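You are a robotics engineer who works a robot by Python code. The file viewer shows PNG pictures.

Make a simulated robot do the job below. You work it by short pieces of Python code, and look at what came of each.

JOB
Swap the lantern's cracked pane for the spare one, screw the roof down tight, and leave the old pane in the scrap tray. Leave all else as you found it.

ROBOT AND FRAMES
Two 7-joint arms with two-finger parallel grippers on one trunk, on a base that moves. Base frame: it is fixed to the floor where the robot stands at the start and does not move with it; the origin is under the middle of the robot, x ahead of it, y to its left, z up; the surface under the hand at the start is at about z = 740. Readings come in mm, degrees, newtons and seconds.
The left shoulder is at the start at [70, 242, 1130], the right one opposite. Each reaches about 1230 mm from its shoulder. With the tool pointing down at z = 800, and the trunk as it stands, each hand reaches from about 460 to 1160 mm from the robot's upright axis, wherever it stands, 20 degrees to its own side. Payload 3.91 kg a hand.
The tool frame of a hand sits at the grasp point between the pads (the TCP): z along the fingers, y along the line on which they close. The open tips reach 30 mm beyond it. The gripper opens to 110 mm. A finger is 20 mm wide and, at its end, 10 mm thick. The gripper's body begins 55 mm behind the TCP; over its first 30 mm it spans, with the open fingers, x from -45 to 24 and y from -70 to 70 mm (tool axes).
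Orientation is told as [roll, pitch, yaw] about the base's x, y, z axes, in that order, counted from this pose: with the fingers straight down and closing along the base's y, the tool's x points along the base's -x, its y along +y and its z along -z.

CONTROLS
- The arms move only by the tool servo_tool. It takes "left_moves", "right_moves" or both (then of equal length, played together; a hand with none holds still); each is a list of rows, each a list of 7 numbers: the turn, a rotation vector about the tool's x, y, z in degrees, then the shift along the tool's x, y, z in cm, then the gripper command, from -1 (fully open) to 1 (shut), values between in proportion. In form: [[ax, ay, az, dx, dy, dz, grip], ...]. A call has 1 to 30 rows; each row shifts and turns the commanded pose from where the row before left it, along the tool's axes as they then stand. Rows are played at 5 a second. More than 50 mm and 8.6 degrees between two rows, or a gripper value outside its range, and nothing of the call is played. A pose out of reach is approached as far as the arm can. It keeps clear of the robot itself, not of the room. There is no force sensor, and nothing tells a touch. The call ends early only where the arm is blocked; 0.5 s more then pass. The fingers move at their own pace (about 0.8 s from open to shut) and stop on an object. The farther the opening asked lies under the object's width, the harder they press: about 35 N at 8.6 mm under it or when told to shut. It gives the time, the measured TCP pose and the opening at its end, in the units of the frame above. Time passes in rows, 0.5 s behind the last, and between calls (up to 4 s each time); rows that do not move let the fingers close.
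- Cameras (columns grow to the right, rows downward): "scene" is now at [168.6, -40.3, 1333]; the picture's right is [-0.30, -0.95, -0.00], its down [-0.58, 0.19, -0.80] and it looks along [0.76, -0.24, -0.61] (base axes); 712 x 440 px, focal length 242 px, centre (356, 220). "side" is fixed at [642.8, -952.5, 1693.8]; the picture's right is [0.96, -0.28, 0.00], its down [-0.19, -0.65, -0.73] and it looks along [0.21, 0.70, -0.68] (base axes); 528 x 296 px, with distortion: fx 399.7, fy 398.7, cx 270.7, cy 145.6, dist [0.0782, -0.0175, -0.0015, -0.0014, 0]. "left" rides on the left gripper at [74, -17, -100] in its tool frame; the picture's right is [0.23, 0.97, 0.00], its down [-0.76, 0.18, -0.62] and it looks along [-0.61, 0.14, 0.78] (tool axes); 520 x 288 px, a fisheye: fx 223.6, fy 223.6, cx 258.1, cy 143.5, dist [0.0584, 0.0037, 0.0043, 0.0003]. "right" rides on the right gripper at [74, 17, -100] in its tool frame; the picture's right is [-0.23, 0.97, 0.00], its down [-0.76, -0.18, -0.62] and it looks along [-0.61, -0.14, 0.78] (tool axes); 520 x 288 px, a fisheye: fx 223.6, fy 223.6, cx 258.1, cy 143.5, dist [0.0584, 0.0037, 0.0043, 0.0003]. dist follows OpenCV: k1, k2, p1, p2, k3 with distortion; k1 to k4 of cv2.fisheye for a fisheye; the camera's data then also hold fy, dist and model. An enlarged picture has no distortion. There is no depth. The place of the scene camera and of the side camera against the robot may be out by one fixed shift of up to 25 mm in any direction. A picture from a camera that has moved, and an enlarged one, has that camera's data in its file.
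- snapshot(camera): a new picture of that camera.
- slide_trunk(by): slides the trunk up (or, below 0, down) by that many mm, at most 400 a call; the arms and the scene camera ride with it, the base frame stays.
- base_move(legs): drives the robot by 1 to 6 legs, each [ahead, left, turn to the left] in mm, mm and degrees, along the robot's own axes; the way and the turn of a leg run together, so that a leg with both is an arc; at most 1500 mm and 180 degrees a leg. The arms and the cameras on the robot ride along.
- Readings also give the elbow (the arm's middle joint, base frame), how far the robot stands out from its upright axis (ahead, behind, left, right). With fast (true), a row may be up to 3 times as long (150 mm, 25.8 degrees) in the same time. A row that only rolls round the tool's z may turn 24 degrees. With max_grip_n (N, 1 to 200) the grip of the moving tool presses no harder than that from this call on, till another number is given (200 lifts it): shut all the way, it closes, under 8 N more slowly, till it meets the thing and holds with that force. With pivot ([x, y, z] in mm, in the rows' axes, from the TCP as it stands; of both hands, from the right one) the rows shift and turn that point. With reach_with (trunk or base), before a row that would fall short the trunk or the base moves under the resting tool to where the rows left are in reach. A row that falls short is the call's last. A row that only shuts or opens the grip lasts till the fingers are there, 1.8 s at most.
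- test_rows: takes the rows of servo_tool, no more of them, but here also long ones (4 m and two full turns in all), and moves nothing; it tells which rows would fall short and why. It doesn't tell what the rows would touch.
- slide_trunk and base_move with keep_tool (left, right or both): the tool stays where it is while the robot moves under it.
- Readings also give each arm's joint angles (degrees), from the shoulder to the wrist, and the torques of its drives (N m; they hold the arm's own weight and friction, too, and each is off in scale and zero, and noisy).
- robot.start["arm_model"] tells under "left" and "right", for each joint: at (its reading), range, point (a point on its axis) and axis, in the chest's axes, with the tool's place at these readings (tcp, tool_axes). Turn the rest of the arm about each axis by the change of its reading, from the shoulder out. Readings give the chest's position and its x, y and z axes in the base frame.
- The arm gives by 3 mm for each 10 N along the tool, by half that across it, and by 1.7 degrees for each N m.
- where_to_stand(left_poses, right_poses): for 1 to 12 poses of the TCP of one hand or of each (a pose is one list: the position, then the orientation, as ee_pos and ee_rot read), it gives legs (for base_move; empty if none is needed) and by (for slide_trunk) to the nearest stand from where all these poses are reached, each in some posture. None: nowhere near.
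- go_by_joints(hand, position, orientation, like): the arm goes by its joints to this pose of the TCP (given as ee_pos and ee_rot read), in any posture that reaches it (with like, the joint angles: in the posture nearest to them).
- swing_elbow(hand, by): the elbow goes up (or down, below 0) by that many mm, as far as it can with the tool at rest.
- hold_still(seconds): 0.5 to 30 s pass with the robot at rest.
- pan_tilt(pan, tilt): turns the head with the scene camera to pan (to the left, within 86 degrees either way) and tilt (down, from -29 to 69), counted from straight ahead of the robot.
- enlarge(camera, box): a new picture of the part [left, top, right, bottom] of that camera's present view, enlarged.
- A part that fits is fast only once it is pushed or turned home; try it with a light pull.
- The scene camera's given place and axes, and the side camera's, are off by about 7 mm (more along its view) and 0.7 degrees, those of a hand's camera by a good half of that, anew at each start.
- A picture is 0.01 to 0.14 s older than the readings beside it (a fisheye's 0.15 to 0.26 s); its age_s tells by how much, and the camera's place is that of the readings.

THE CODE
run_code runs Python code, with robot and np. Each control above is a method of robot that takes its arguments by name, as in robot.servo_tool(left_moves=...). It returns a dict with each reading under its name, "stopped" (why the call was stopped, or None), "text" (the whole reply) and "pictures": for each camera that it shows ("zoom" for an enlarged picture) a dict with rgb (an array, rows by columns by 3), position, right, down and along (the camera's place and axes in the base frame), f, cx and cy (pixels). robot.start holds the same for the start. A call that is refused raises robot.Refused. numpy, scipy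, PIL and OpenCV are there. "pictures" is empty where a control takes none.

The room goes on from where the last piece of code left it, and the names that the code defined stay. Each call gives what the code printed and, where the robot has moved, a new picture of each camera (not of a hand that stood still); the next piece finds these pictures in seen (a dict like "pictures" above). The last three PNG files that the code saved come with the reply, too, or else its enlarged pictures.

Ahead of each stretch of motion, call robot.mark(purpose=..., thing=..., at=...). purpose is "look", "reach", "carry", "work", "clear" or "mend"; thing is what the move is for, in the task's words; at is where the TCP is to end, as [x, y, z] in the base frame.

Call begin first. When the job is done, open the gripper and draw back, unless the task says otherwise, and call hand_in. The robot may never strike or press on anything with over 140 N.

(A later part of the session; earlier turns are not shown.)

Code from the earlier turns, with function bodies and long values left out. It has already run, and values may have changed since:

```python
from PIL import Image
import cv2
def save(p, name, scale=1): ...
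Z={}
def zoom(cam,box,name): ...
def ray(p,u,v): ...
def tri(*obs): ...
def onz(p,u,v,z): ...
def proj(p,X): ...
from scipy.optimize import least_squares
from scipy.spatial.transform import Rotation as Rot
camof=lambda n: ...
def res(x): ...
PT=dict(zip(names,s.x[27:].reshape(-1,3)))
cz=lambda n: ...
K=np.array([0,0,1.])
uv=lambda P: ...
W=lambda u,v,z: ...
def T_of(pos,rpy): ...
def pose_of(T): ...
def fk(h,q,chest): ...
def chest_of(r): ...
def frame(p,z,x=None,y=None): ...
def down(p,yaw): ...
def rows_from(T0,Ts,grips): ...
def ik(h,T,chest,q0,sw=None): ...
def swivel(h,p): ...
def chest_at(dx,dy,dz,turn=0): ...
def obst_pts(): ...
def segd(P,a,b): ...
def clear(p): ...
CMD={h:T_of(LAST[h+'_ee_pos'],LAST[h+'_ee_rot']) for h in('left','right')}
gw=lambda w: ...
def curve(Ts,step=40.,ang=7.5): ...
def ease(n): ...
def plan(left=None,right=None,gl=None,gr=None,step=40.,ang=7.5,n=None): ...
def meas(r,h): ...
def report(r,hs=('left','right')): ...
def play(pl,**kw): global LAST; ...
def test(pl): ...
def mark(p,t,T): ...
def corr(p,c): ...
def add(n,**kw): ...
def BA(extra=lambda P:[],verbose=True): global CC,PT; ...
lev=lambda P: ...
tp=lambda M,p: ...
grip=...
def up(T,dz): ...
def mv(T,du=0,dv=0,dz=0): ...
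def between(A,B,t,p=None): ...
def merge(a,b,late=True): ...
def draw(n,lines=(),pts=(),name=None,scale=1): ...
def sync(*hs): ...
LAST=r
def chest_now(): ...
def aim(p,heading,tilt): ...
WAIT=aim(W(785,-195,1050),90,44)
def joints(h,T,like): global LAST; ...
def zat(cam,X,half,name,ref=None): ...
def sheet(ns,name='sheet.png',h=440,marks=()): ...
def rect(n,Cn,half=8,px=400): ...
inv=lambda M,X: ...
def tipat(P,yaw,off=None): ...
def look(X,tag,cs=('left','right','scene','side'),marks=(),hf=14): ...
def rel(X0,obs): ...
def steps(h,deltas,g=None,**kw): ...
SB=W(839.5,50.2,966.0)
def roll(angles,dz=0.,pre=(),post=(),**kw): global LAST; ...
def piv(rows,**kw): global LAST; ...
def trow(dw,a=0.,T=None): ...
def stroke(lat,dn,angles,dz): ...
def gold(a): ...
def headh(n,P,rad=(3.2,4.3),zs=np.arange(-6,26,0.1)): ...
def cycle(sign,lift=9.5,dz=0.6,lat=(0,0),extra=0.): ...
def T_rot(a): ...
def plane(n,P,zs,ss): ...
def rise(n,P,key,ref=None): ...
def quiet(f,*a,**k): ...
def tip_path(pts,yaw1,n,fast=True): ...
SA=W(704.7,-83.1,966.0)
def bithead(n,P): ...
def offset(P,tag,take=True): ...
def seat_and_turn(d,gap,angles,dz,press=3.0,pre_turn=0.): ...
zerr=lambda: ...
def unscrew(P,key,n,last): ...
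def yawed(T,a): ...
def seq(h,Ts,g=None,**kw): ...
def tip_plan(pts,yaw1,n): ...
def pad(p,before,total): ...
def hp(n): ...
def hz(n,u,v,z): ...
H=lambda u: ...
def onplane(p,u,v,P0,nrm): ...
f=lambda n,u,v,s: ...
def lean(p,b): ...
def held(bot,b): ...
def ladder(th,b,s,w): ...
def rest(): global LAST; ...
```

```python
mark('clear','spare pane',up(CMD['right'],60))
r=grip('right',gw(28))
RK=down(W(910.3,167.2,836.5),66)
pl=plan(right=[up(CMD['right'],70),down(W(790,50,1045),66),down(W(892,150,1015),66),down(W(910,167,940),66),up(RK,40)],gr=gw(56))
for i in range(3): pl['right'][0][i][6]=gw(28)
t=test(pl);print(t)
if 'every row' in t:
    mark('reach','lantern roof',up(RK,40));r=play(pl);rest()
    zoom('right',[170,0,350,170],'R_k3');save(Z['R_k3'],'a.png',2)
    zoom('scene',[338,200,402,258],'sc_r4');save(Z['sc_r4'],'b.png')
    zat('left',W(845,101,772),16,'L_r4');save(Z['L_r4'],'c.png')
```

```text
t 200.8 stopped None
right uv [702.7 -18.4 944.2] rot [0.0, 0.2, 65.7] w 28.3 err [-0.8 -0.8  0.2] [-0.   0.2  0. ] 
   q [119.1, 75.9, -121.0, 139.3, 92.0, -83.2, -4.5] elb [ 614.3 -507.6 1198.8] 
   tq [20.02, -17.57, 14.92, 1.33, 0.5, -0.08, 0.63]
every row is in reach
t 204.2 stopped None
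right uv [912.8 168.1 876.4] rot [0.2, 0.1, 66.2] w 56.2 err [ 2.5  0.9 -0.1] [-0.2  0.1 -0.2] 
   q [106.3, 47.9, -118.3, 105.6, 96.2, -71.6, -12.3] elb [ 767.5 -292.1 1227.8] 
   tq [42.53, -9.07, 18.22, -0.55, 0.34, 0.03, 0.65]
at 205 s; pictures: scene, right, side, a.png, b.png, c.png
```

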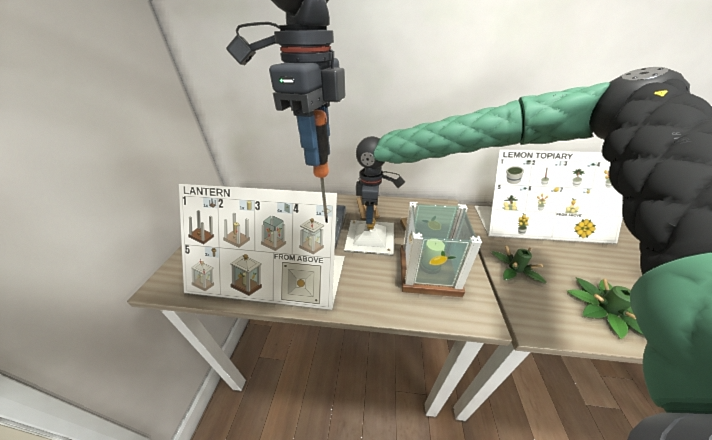

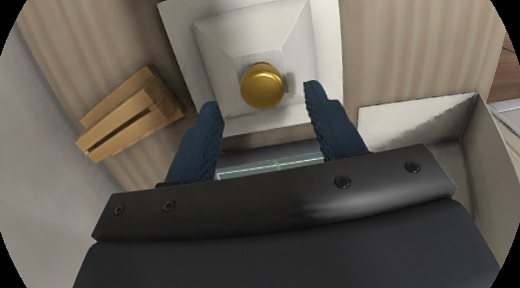

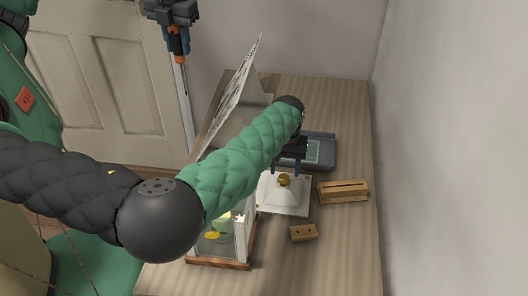

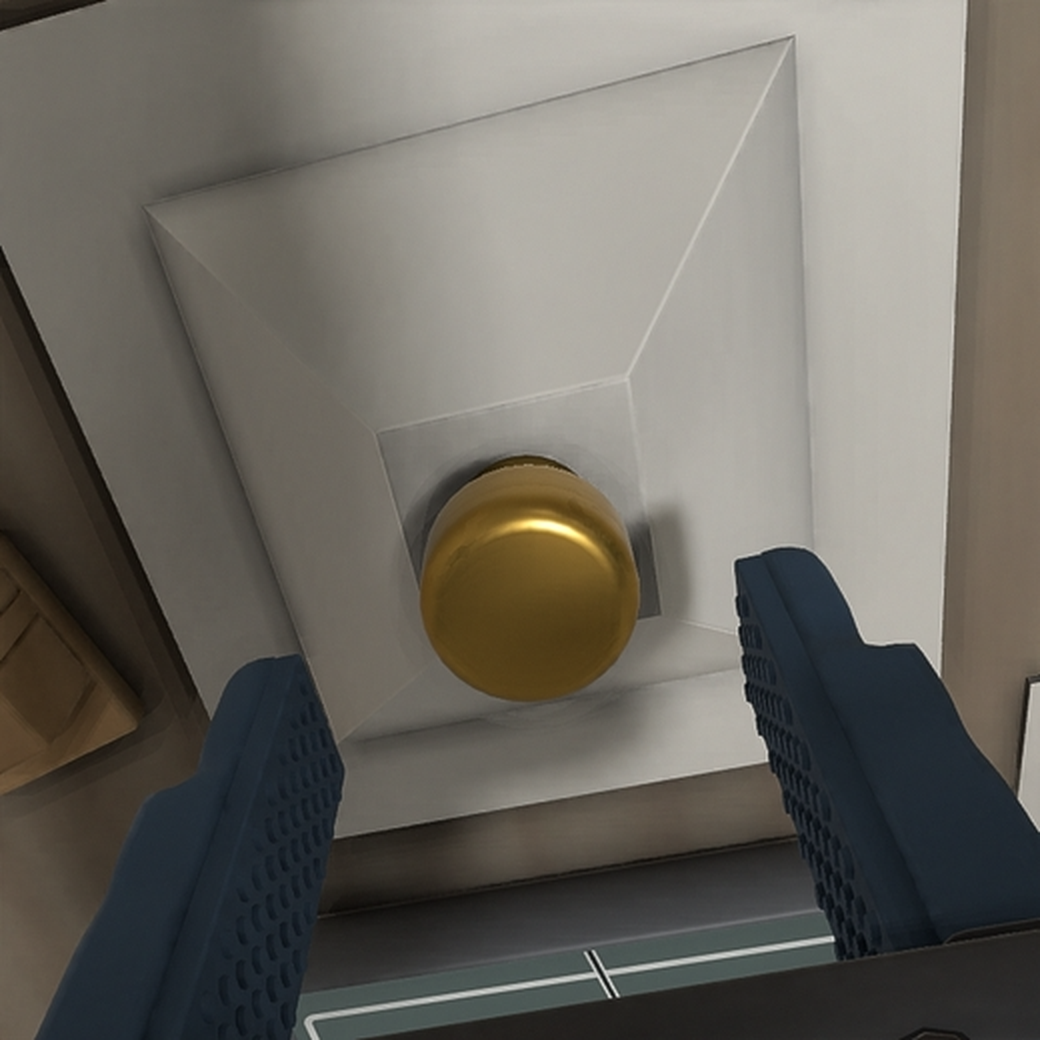

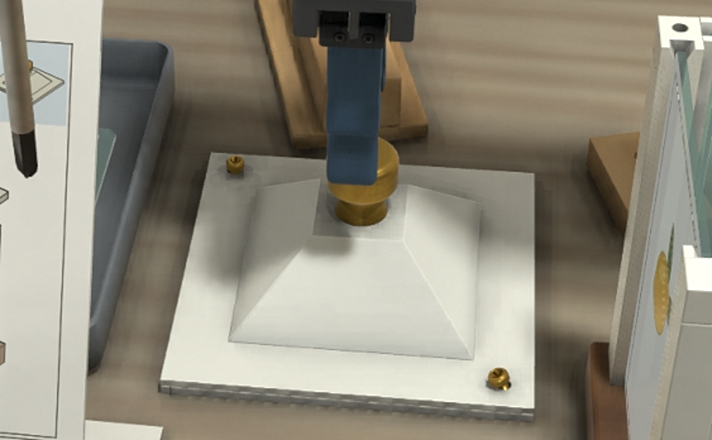

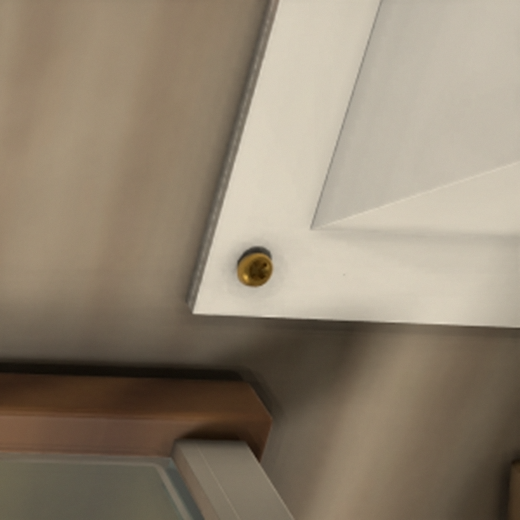

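```python
a,b=hz('R_k3',H(145),H(207),108.5),hz('R_k3',H(794),H(37),108.5);print(a,b,np.linalg.norm(a-b))
c=[hz('R_k3',H(u_),H(v_),73) for u_,v_ in((376,432),(627,377),(661,615))];print(c,(c[0]+c[2])/2)
kn=hz('R_k3',H(530),H(610),41);print(kn)
cx=(c[0]+c[2])/2
T=CMD['right'].copy();T[:3,3]=tp(T,((cx[0]+kn[0])/2,(cx[1]+kn[1])/2,40.5));RK2=T;print(uv(T[:3,3]))
if np.hypot(*kn[:2])<5:
    mark('reach','lantern roof',RK2)
    r=play(plan(right=[up(RK2,18),RK2],step=20,gr=gw(46)));r=grip('right',1.)
    mark('carry','lantern roof',up(RK2,30))
    r=steps('right',[(0,0,3),(0,0,5),(0,0,9),(0,0,13)])
    zoom('scene',[338,200,402,258],'sc_r5');save(Z['sc_r5'],'b.png')
    zoom('right',[130,0,370,170],'R_k4');save(Z['R_k4'],'a.png',2)
```

```text
[ 55.9 -50.9 108.5] [ 54.5  55.  108.5] 105.88888392430309
[array([ 22.4, -18. ,  73. ]), array([21.6, 20.9, 73. ]), array([-17.8,  20.6,  73. ])] [ 2.3  1.3 73. ]
[ 3.   1.5 41. ]
[908.9 164.5 836. ]
t 206.1 stopped None
right uv [907.6 163.7 835.8] rot [0.2, 0.1, 66.2] w 46.2 err [-1.3 -0.8 -0.2] [-0.2  0.1 -0.2] 
   q [103.4, 47.7, -119.4, 105.3, 93.6, -68.9, -11.6] elb [ 768.5 -289.  1208.8] 
   tq [43.02, -9.1, 18.08, -0.08, 0.45, -0.14, 0.77]
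t 207.1 stopped None
right uv [908.  163.9 836.2] rot [0.3, 0.0, 66.2] w 30.7 err [-0.9 -0.6  0.2] [-0.3  0.  -0.2] 
   q [103.4, 47.7, -119.3, 105.2, 93.7, -68.8, -11.7] elb [ 768.5 -289.  1208.8] 
   tq [41.29, -7.35, 17.62, 0.28, 0.36, -0.02, 0.87]
t 208.4 stopped None
right uv [909.1 162.6 865.8] rot [0.3, 0.0, 66.2] w 30.6 err [ 0.2 -1.9 -0.2] [-0.3  0.  -0.2] 
   q [105.7, 48.2, -118.9, 105.9, 95.6, -70.7, -12.2] elb [ 765.4 -293.2 1223.9] 
   tq [43.98, -8.79, 18.66, -1.03, 0.46, -0.43, 0.66]
at 208 s; pictures: scene, right, side, b.png, a.png
```

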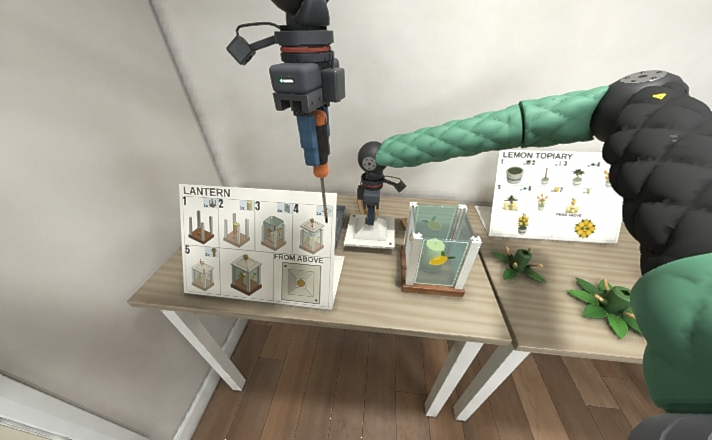

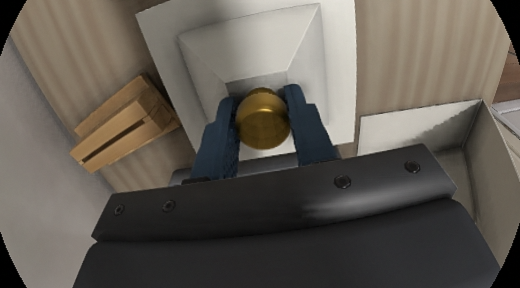

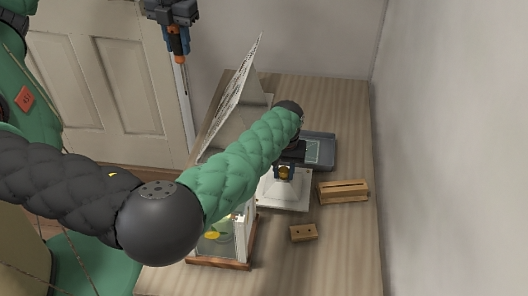

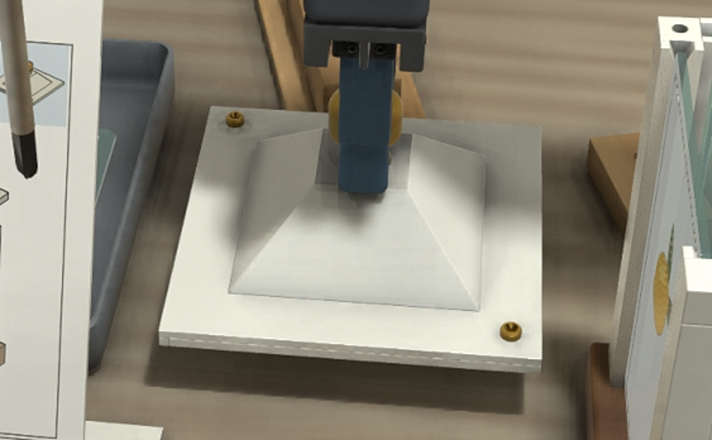

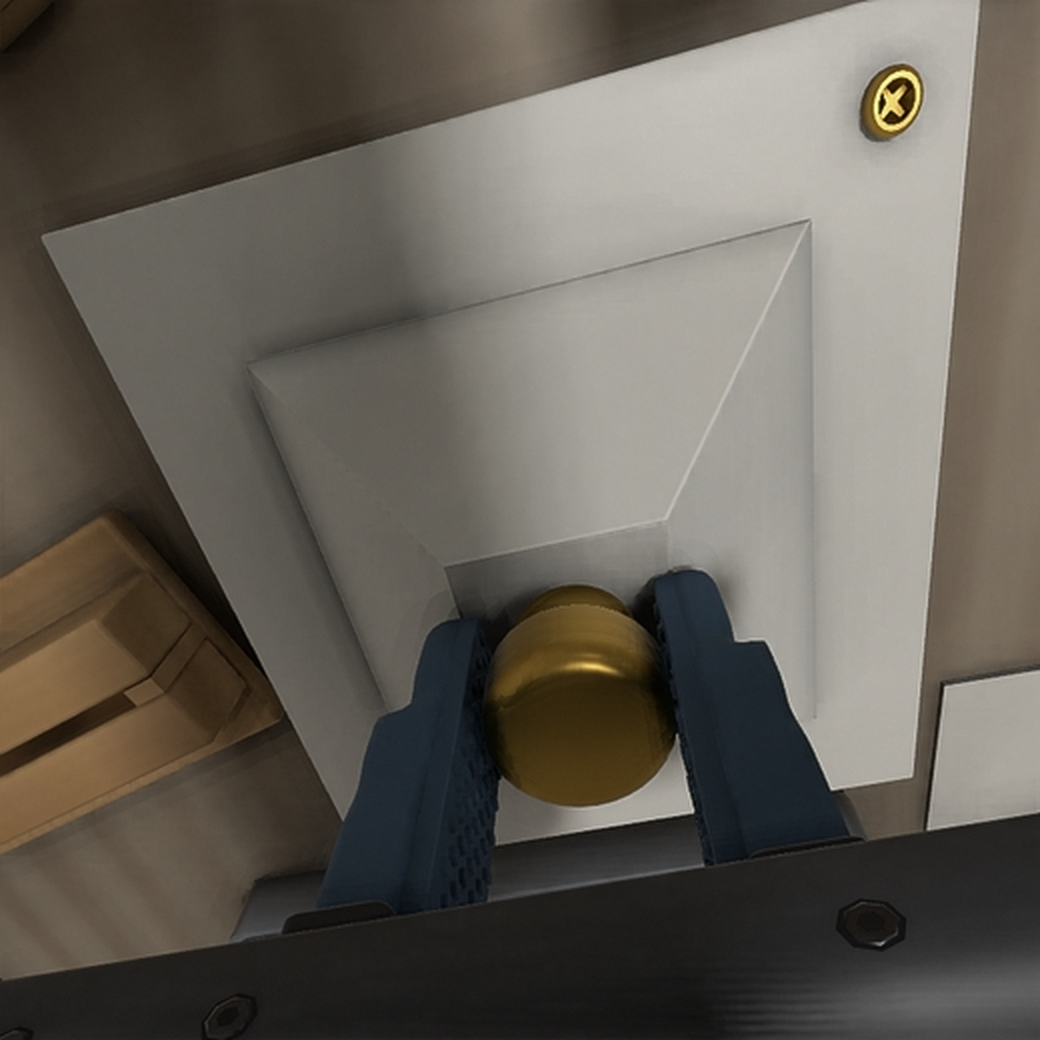

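```python
RH=down(W(772,-16.3,1029+14),66.3)
pl=plan(right=[down(W(910,166,990),66),down(W(893,148,1058),66),down(W(800,18,1066),66.3),down(W(773,-15,1054),66.3),RH],step=36);t=test(pl);print(t)
if 'every row' in t:
    mark('carry','lantern roof',RH);r=play(pl);report(rest(),['right'])
    zoom('side',[170,160,265,230],'sd_roof7')
    Image.fromarray(np.vstack([cv2.resize(Z[n]['rgb'],None,fx=2,fy=2,interpolation=cv2.INTER_CUBIC) for n in('sd_roof','sd_roof7')])).save('a.png')
    zoom('scene',[395,190,490,300],'sc_k9');Image.fromarray(np.hstack([cv2.resize(Z[n]['rgb'][:,170:560],None,fx=2,fy=2,interpolation=cv2.INTER_CUBIC) for n in('sc_k2a','sc_k9')])).save('b.png')
```

```text
every row is in reach
t 211.6 stopped None
right uv [ 774.1  -13.9 1043.9] rot [0.3, 0.0, 66.2] w 30.6 err [2.1 2.4 0.9] [-0.3 -0.   0.1] 
   q [125.3, 73.1, -115.8, 129.2, 102.6, -90.1, -12.5] elb [ 624.2 -491.5 1232.1] 
   tq [23.58, -20.42, 17.28, -2.4, 0.44, -0.16, 0.59]
t 212.1 stopped None
right uv [ 773.9  -14.  1044.2] rot [0.3, 0.0, 66.2] w 30.6 err [1.9 2.3 1.2] [-0.3 -0.   0.1] 
   q [125.3, 73.1, -115.8, 129.2, 102.6, -90.1, -12.5] elb [ 622.3 -493.9 1231.2] 
   tq [23.61, -21.1, 17.32, -1.93, 0.43, -0.19, 0.58]
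at 212 s; pictures: scene, right, side, a.png, b.png
```

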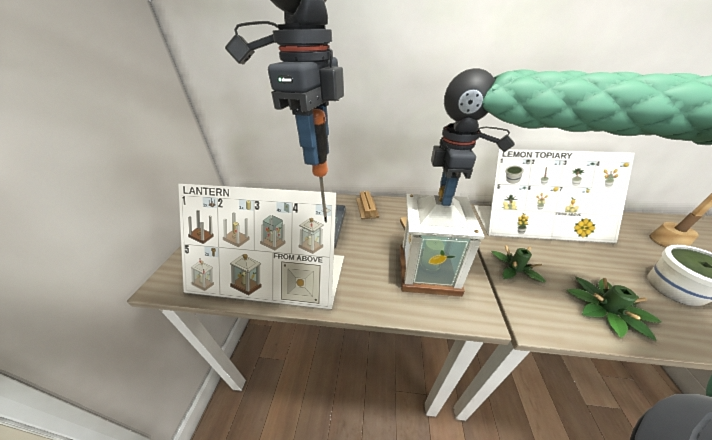

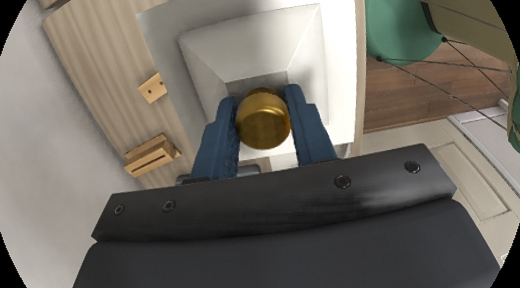

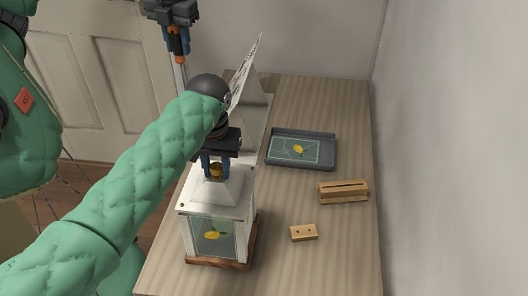

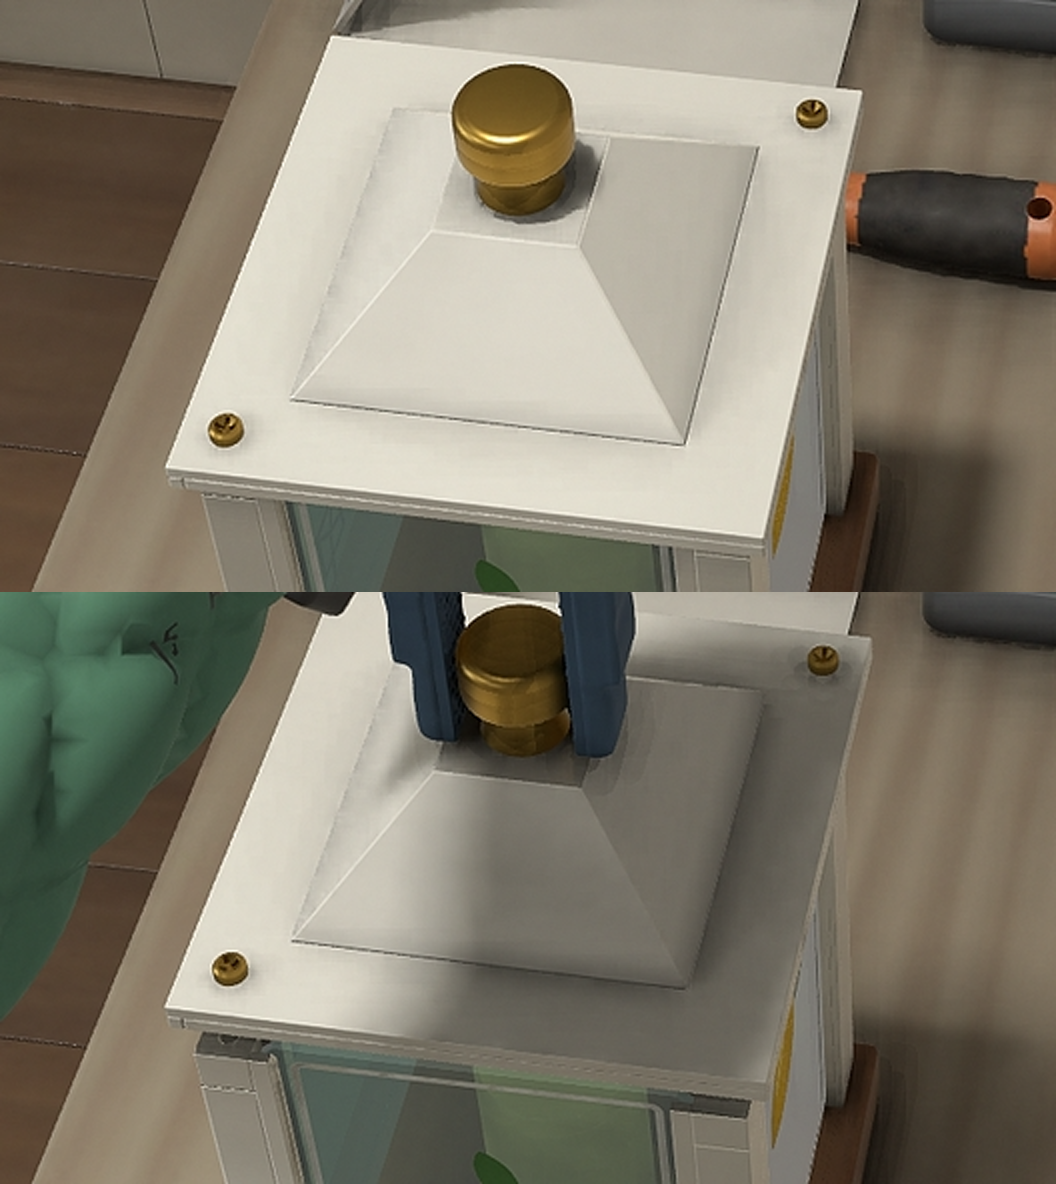

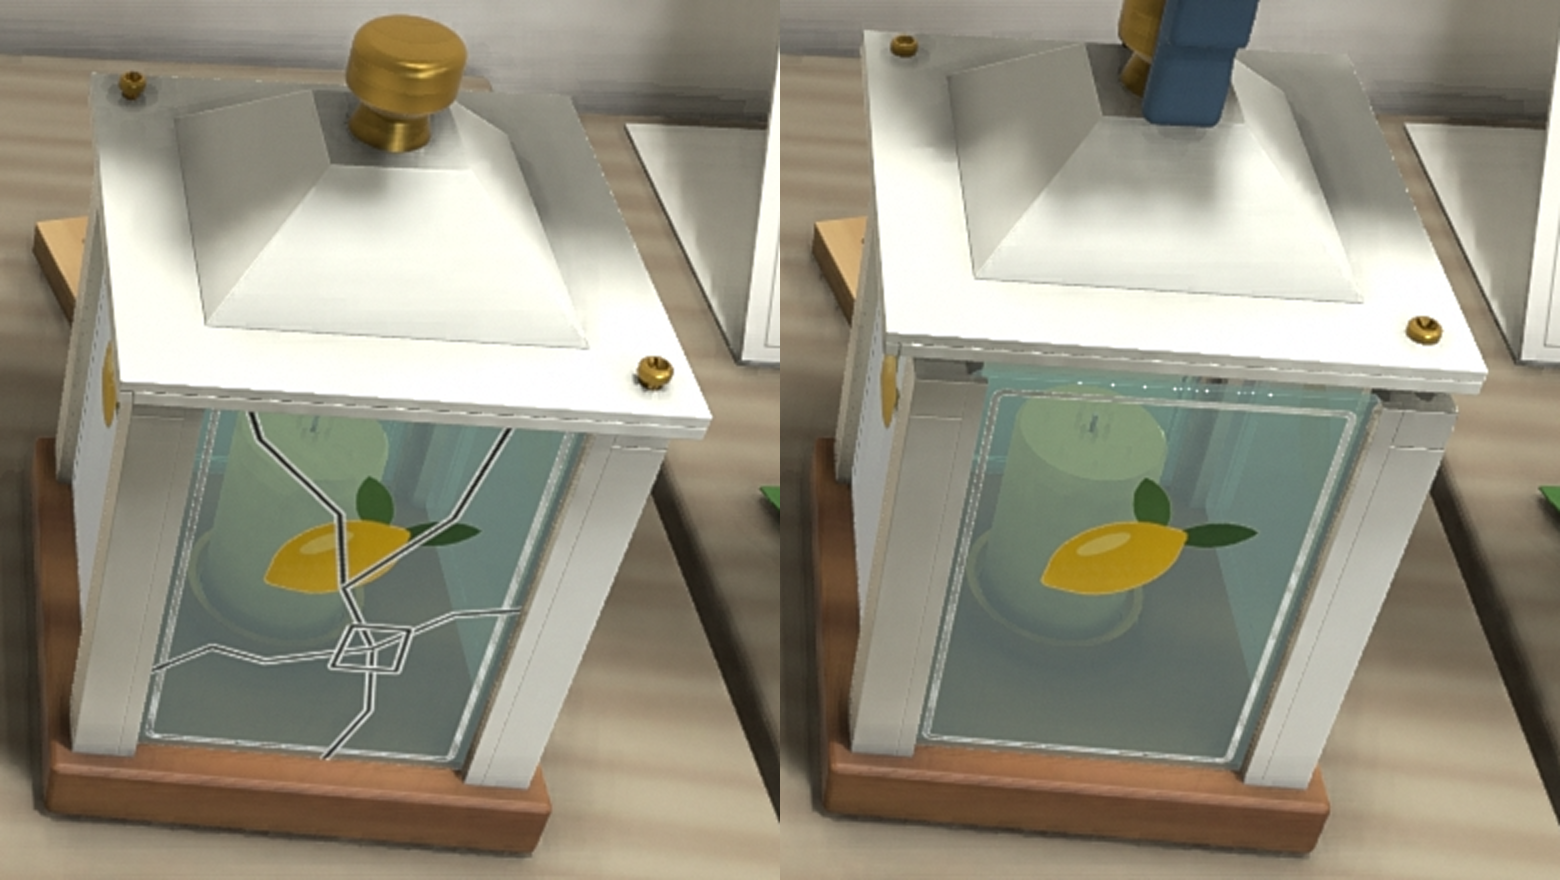

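```python
RC=np.mean([PT[k] for k in('cFR','cBR','cBL','cFL')],0)
def roof_fit(obs):
    def res(x):
        R=Rot.from_rotvec(x[3:],degrees=True).as_matrix();r=[]
        for n,k,dl in obs: r+=list(proj(cz(n),RC+R@(PT[k]-RC)+x[:3])-proj(cz(n),PT[k])-np.array(dl))
        return np.array(r)
    s=least_squares(res,np.zeros(6));print('shift',uv(s.x[:3]),'rot',np.round(uv(s.x[3:]),2).tolist(),'res',s.fun);return s.x
h2=lambda a,b:(a/2,b/2)
x=roof_fit([('sd_roof','cFR',h2(-1,-54)),('sd_roof','cBR',h2(1,-47)),('sd_roof','cBL',h2(10,-46)),
 ('sc_k2a','cFR',h2(-2,-46)),('sc_k2a','cBR',h2(0,-41)),('sc_k2a','cBL',h2(-8,-43)),('sc_k2a','cFL',h2(-10,-50))])
```

```text
shift [ 1.4  4.4 16. ] rot [0.12, 0.22, -0.53] res [-0.2  0.3  0.9 -0.3 -0.9  0.  -0.1 -0.3  0.2  0.3  1.   0.1 -1.  -0.1]
at 212 s; pictures: none, as the robot has not moved
```

```python
T=CMD['right'];mark('carry','lantern roof',mv(T,-1.4,-4.4,-5))
r=seq('right',[yawed(mv(T,-1.0,-3.0,-2),0.3),yawed(mv(T,-1.4,-4.4,-5),0.5)]);rest()
zoom('side',[170,160,265,230],'sd_roof8')
Image.fromarray(np.vstack([cv2.resize(Z[n]['rgb'],None,fx=2,fy=2,interpolation=cv2.INTER_CUBIC) for n in('sd_roof','sd_roof8')])).save('a.png')
zoom('scene',[395,190,490,300],'sc_k10');Image.fromarray(np.hstack([cv2.resize(Z[n]['rgb'][:,170:560],None,fx=2,fy=2,interpolation=cv2.INTER_CUBIC) for n in('sc_k2a','sc_k10')])).save('b.png')
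```

```text
t 212.7 stopped None
right uv [ 770.8  -18.4 1039.6] rot [-0.1, -0.2, 66.7] w 30.6 err [0.2 2.3 1.6] [ 0.1 -0.2  0.1] 
   q [125.0, 73.9, -115.9, 129.9, 101.6, -89.9, -13.0] elb [ 618.4 -499.9 1222.6] 
   tq [23.34, -20.28, 17.23, -1.84, 0.42, -0.15, 0.61]
at 213 s; pictures: scene, right, side, a.png, b.png
```

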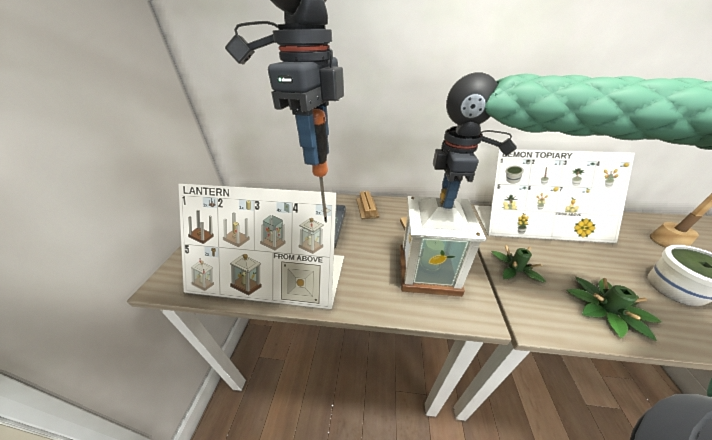

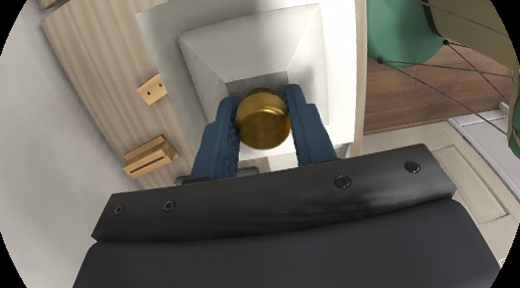

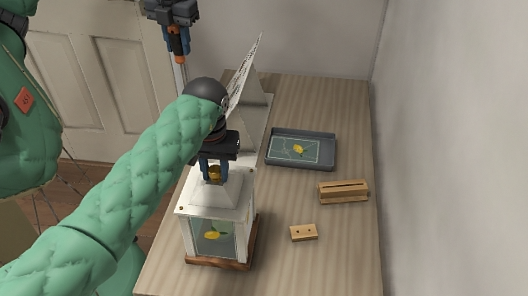

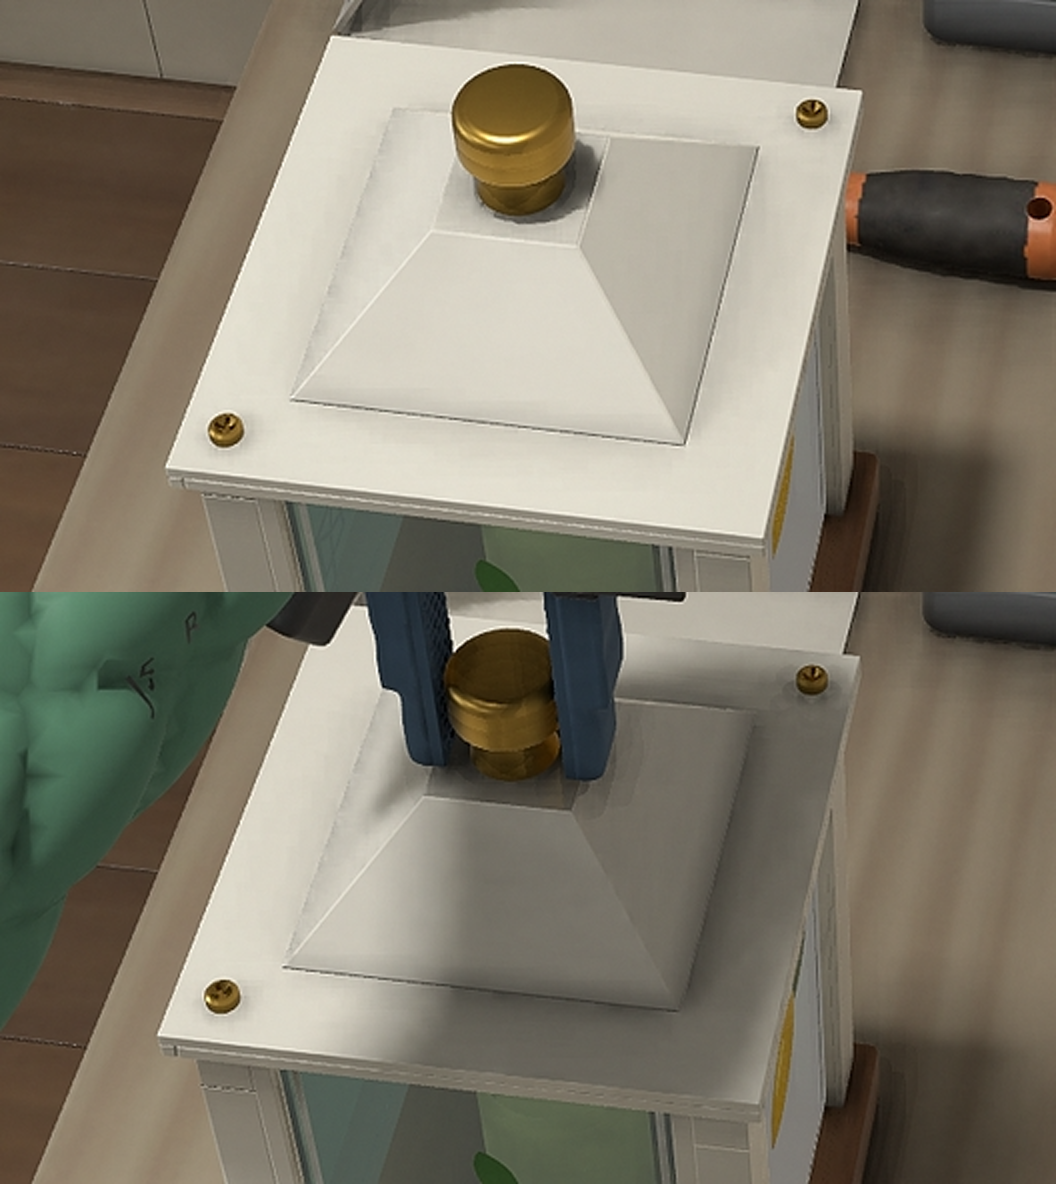

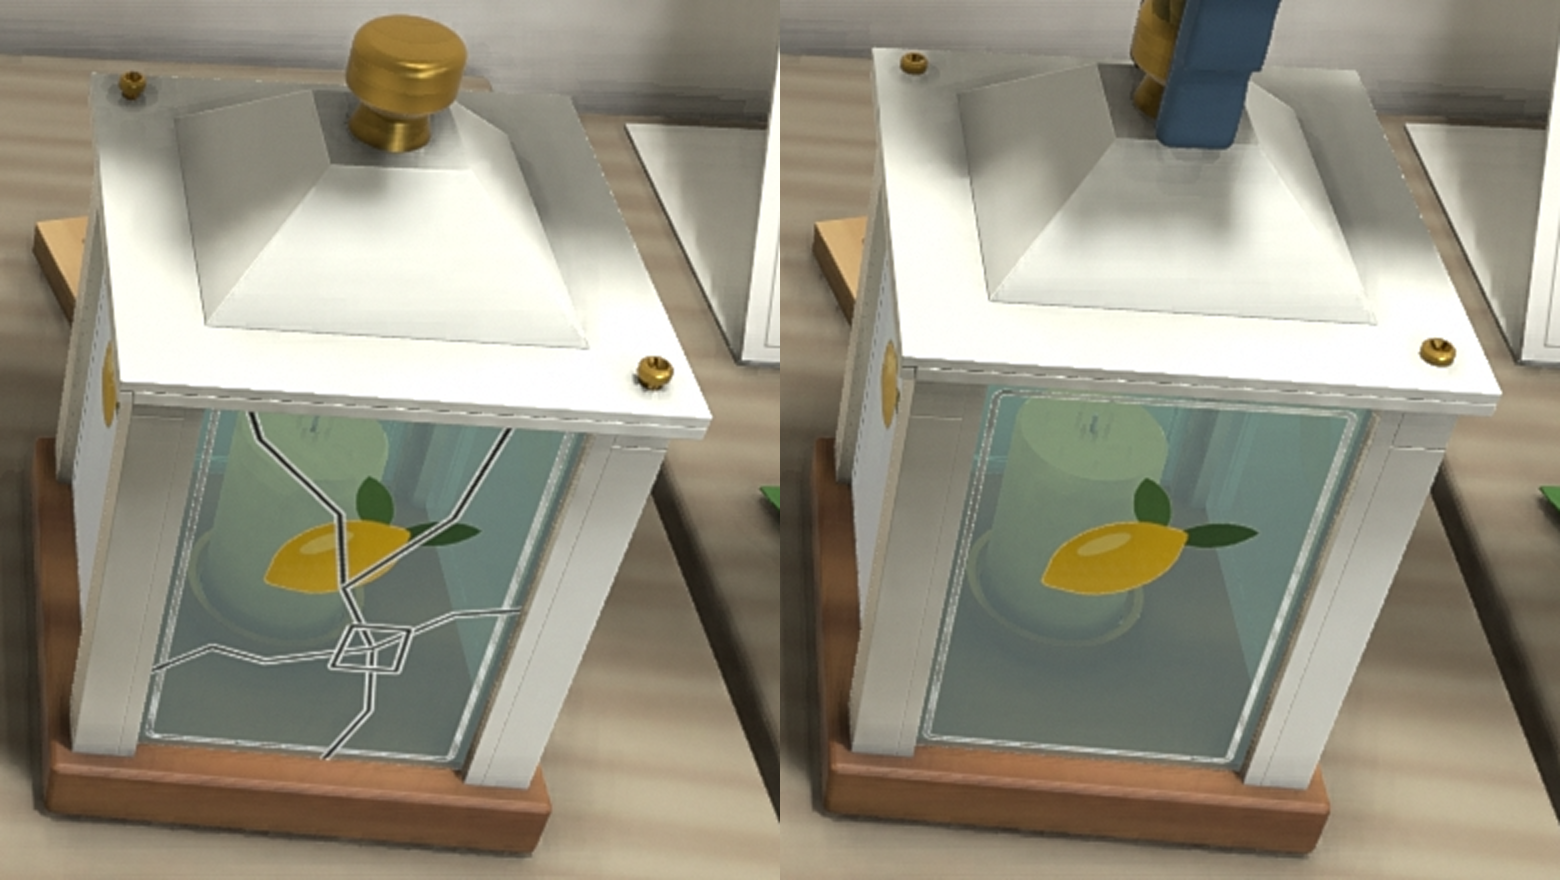

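```python
x=roof_fit([('sd_roof','cFR',h2(160-166,1035-592-468)),('sd_roof','cBR',h2(761-766,1106-592-539)),('sd_roof','cBL',h2(860-862,657-592-91)),
 ('sc_k2a','cFR',h2(1501-780-710,393-416-1)),('sc_k2a','cBR',h2(1356-780-570,72-97-1)),('sc_k2a','cBL',h2(873-780-92,48-72-1)),('sc_k2a','cFL',h2(902-780-119,357-382-1))])
d=uv(x[:3])
if np.hypot(*d[:2])<2 and abs(x[5])<.6:
    T=CMD['right'];B=yawed(mv(T,-d[0]*.8,-d[1]*.8,0),-x[5]*.7)
    mark('carry','lantern roof',up(B,-d[2]-1.5))
    r=seq('right',[up(B,-(d[2]+1.5)*k) for k in(.15,.35,.55,.75,.9,1)]);rest()
    zoom('side',[170,160,265,230],'sd_roof9')
    Image.fromarray(np.vstack([cv2.resize(Z[n]['rgb'],None,fx=2,fy=2,interpolation=cv2.INTER_CUBIC) for n in('sd_roof','sd_roof9')])).save('a.png')
    zat('scene',SA,14,'sc_k11a');zat('scene',SB,14,'sc_k11b');sheet(['sc_k11b','sc_k11a'],'b.png')
```

```text
shift [-0.6  0.5 10.2] rot [0.11, -0.18, 0.0] res [-0.7  0.2  0.9 -0.3 -0.2 -0.2 -0.6 -0.5  0.5  0.7  0.5 -0.  -0.1  0.2]
t 214.6 stopped None
right uv [ 771.9  -19.9 1028.5] rot [0.2, -0.1, 66.7] w 30.7 err [0.9 1.3 2.2] [-0.2 -0.1  0.1] 
   q [124.0, 74.2, -116.1, 130.1, 100.8, -89.3, -13.1] elb [ 617.8 -499.  1222.1] 
   tq [21.74, -18.84, 14.66, -1.54, 0.44, -0.39, 0.69]
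at 215 s; pictures: scene, right, side, a.png, b.png
```

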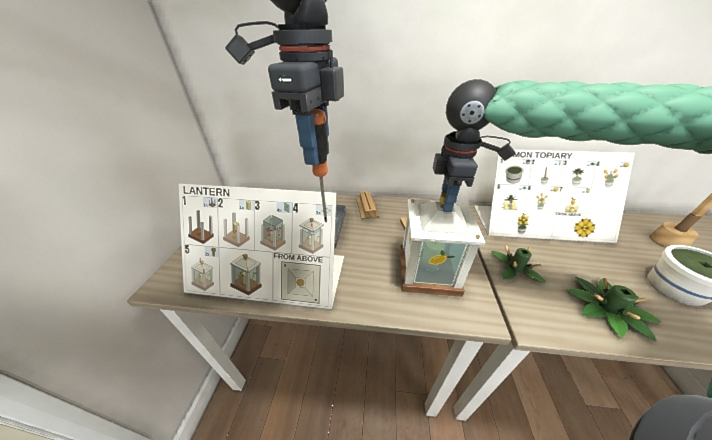

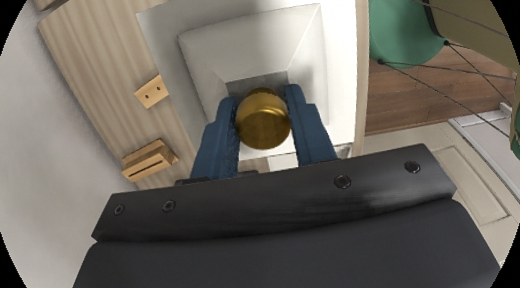

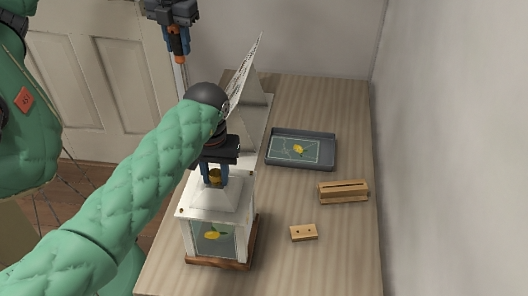

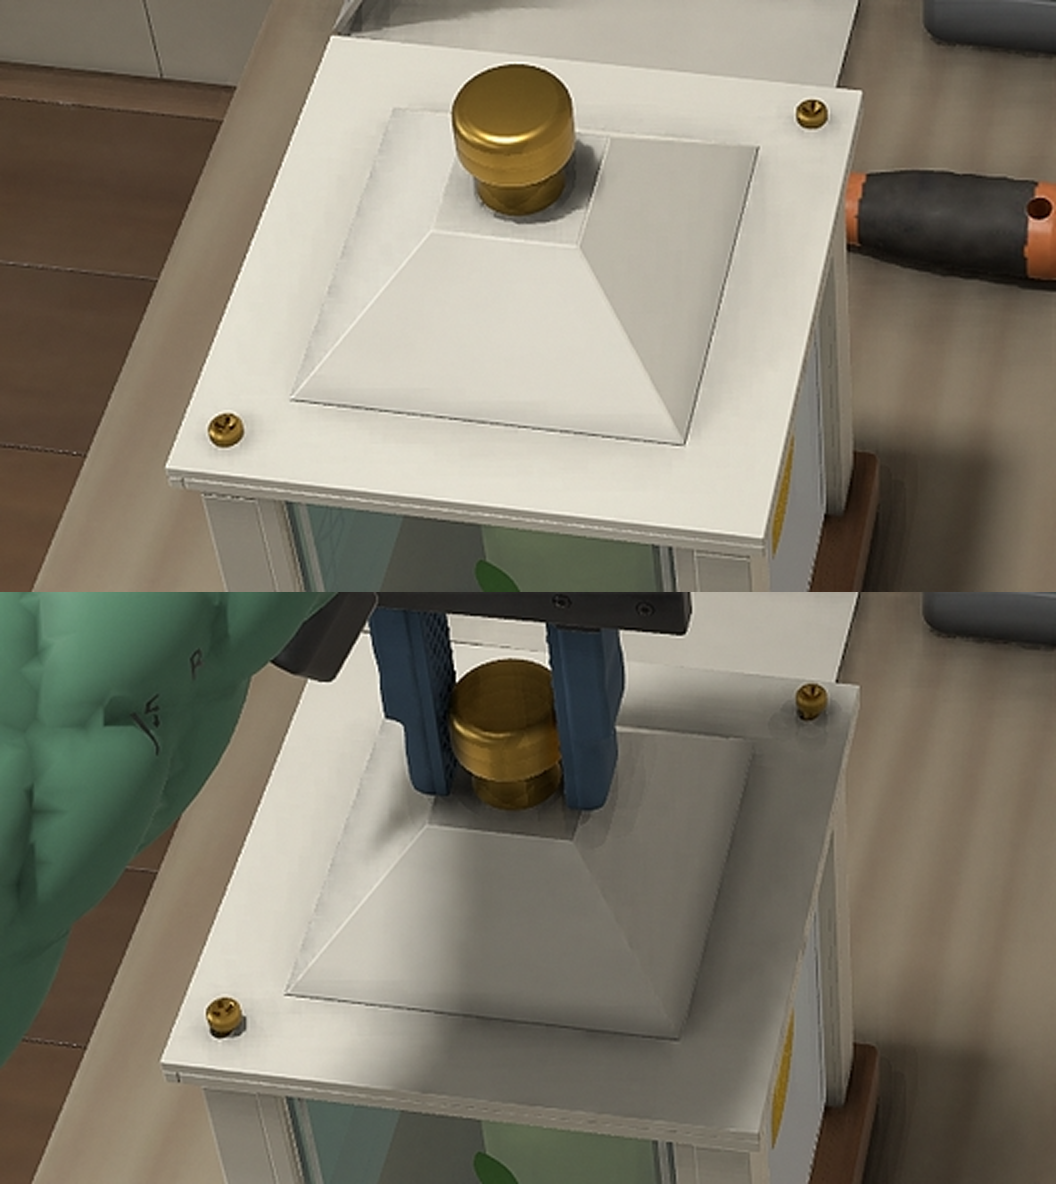

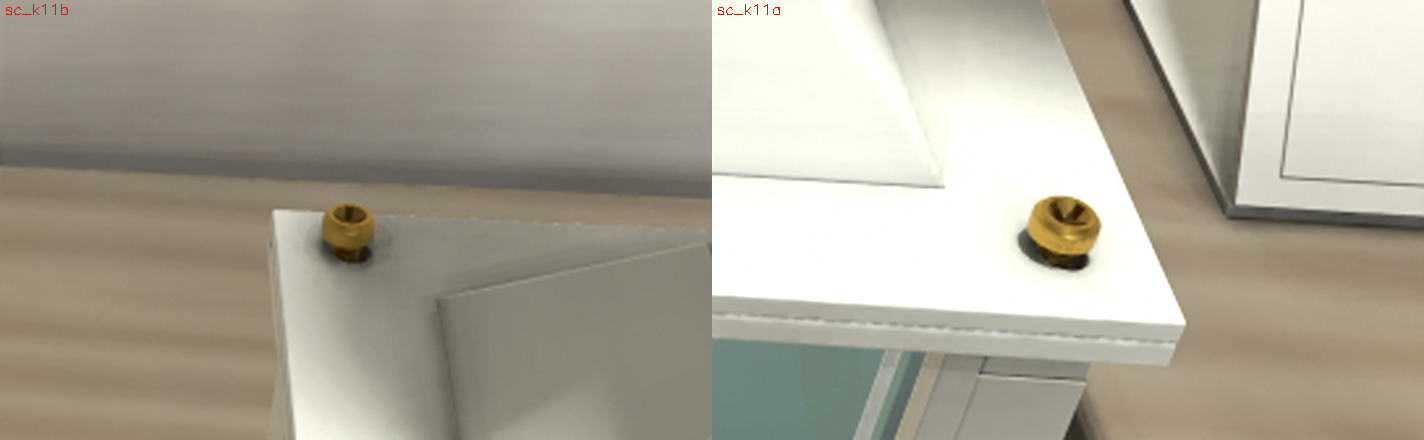

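```python
mark('work','lantern roof',mv(CMD['right'],1,1,0.5))
r=steps('right',[(0.6,0.6,0.8),(0.4,0.4,-0.3)]);rest()
zoom('side',[170,160,265,230],'sd_roof10')
Image.fromarray(np.vstack([cv2.resize(Z[n]['rgb'],None,fx=2,fy=2,interpolation=cv2.INTER_CUBIC) for n in('sd_roof','sd_roof10')])).save('a.png')
zat('scene',SA,14,'sc_k12a');zat('scene',SB,14,'sc_k12b');sheet(['sc_k12b','sc_k12a'],'b.png')
```

```text
t 215.7 stopped None
right uv [ 771.1  -20.8 1028.8] rot [0.1, -0.2, 66.7] w 30.7 err [-0.9 -0.7  2. ] [-0.1 -0.2  0.1] 
   q [123.9, 74.3, -116.1, 130.0, 100.7, -89.3, -13.2] elb [ 617.8 -499.  1222.1] 
   tq [20.9, -18.37, 15.41, -2.26, 0.23, -0.8, 0.63]
at 216 s; pictures: scene, side, a.png, b.png
```

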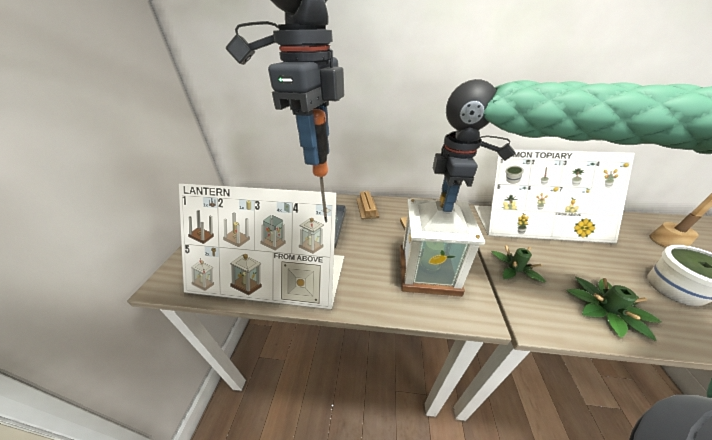

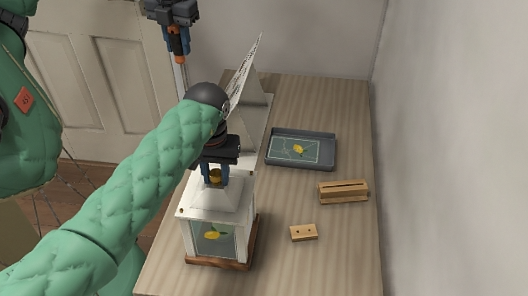

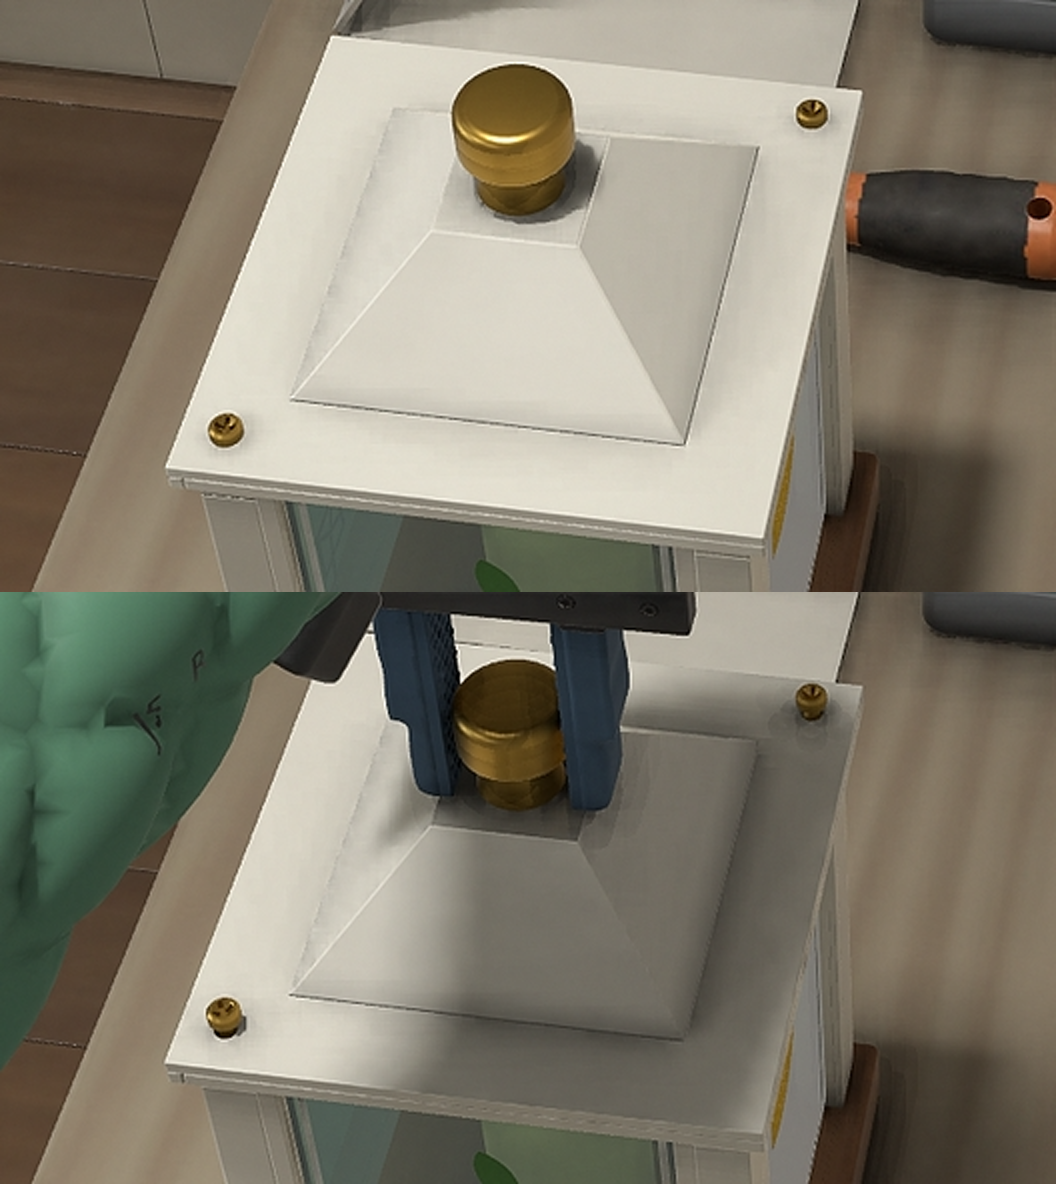

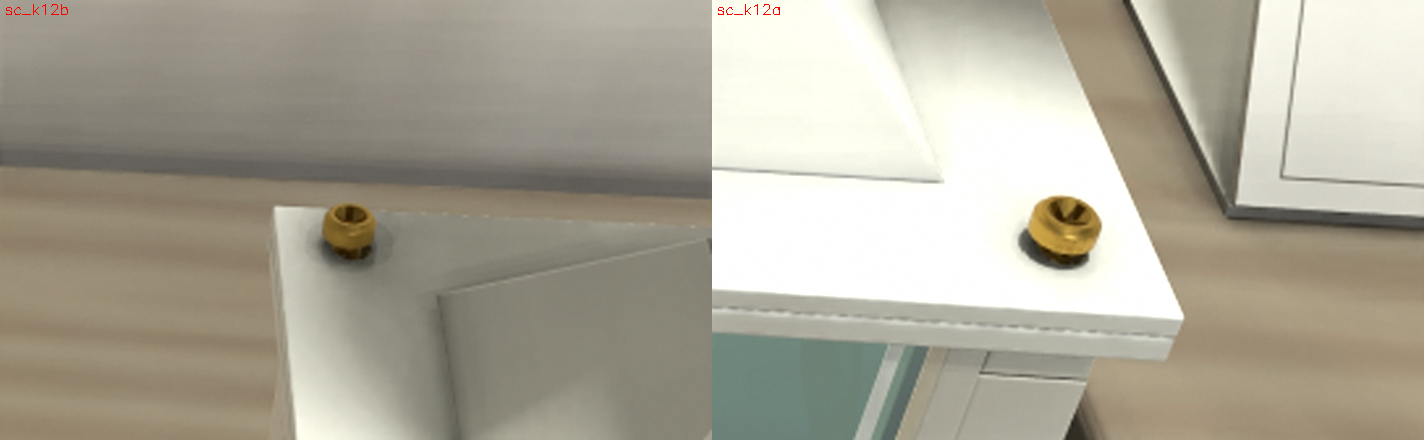

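```python
mark('clear','lantern roof',WAIT)
r=grip('right',gw(64))
pr=plan(right=[between(CMD['right'],WAIT,.05,W(773,-24,1075)),between(CMD['right'],WAIT,.45,W(778,-95,1085)),WAIT])
plf=tip_plan([W(670,60,1030),W(698,-60,1000),SA+K*6+W(-1.5,0.5,0)],235,12)
pl={**pad(pr,0,17),**pad(plf,5,17)}
t=robot.test_rows(left_moves=pl['left'][0],right_moves=pl['right'][0])['text'];print(t,np.abs(np.array(pl['left'][0])).max(0))
if 'every row' in t:
    mark('reach','front screw',pl['left'][1][-1])
    r=play(pl);rest()
    d,gap,v_=offset(SA+K*2,'tA0');h=rise('R_tA0',SA,'A');print(h);Image.fromarray(v_).save('a.png')
    zat('left',SA+K*2,12,'L_tA0');save(Z['L_tA0'],'b.png')
```

```text
t 216.8 stopped None
right uv [ 772.6  -21.1 1029.1] rot [0.0, -0.3, 66.6] w 63.4 err [ 0.5 -1.   2.3] [ 0.  -0.3  0.2] 
   q [123.9, 74.3, -116.1, 129.9, 100.6, -89.2, -13.3] elb [ 620.  -500.9 1215.4] 
   tq [23.68, -21.18, 17.16, -0.41, 0.37, -0.36, 0.76]
every row is in reach [0.  0.  0.  3.3 1.5 1.8 1. ]
t 220.6 stopped None
right uv [ 785.8 -194.1 1050.7] rot [0.2, -46.1, 65.7] w 63.4 err [0.8 0.9 0.7] [ 0.  -0.1  0.2] 
   q [128.1, 107.5, -113.1, 123.3, 121.7, -75.4, -47.5] elb [ 398.7 -614.9 1039.9] 
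   tq [5.28, -27.11, 17.76, 2.41, 0.96, 0.11, 0.65]
left uv [ 705.5  -82.1 1135. ] rot [-0.2, 0.1, -124.9] w 31.9 err [ 4.3 -2.2  2. ] [ 0.2  0.1 -0.1] 
   q [136.8, -14.6, -106.9, 91.5, -41.1, 66.5, 143.3] elb [ 466.8  338.  1498.8] 
   tq [34.09, 17.39, 14.02, -18.07, -0.26, 0.58, 0.87]
tA0 off uv [0.4 1.6] gap R 22.6 sc 21.8 widths [8.7 5.7 8.6 5.5]
3.65
at 221 s; pictures: scene, right, left, side, a.png, b.png
```

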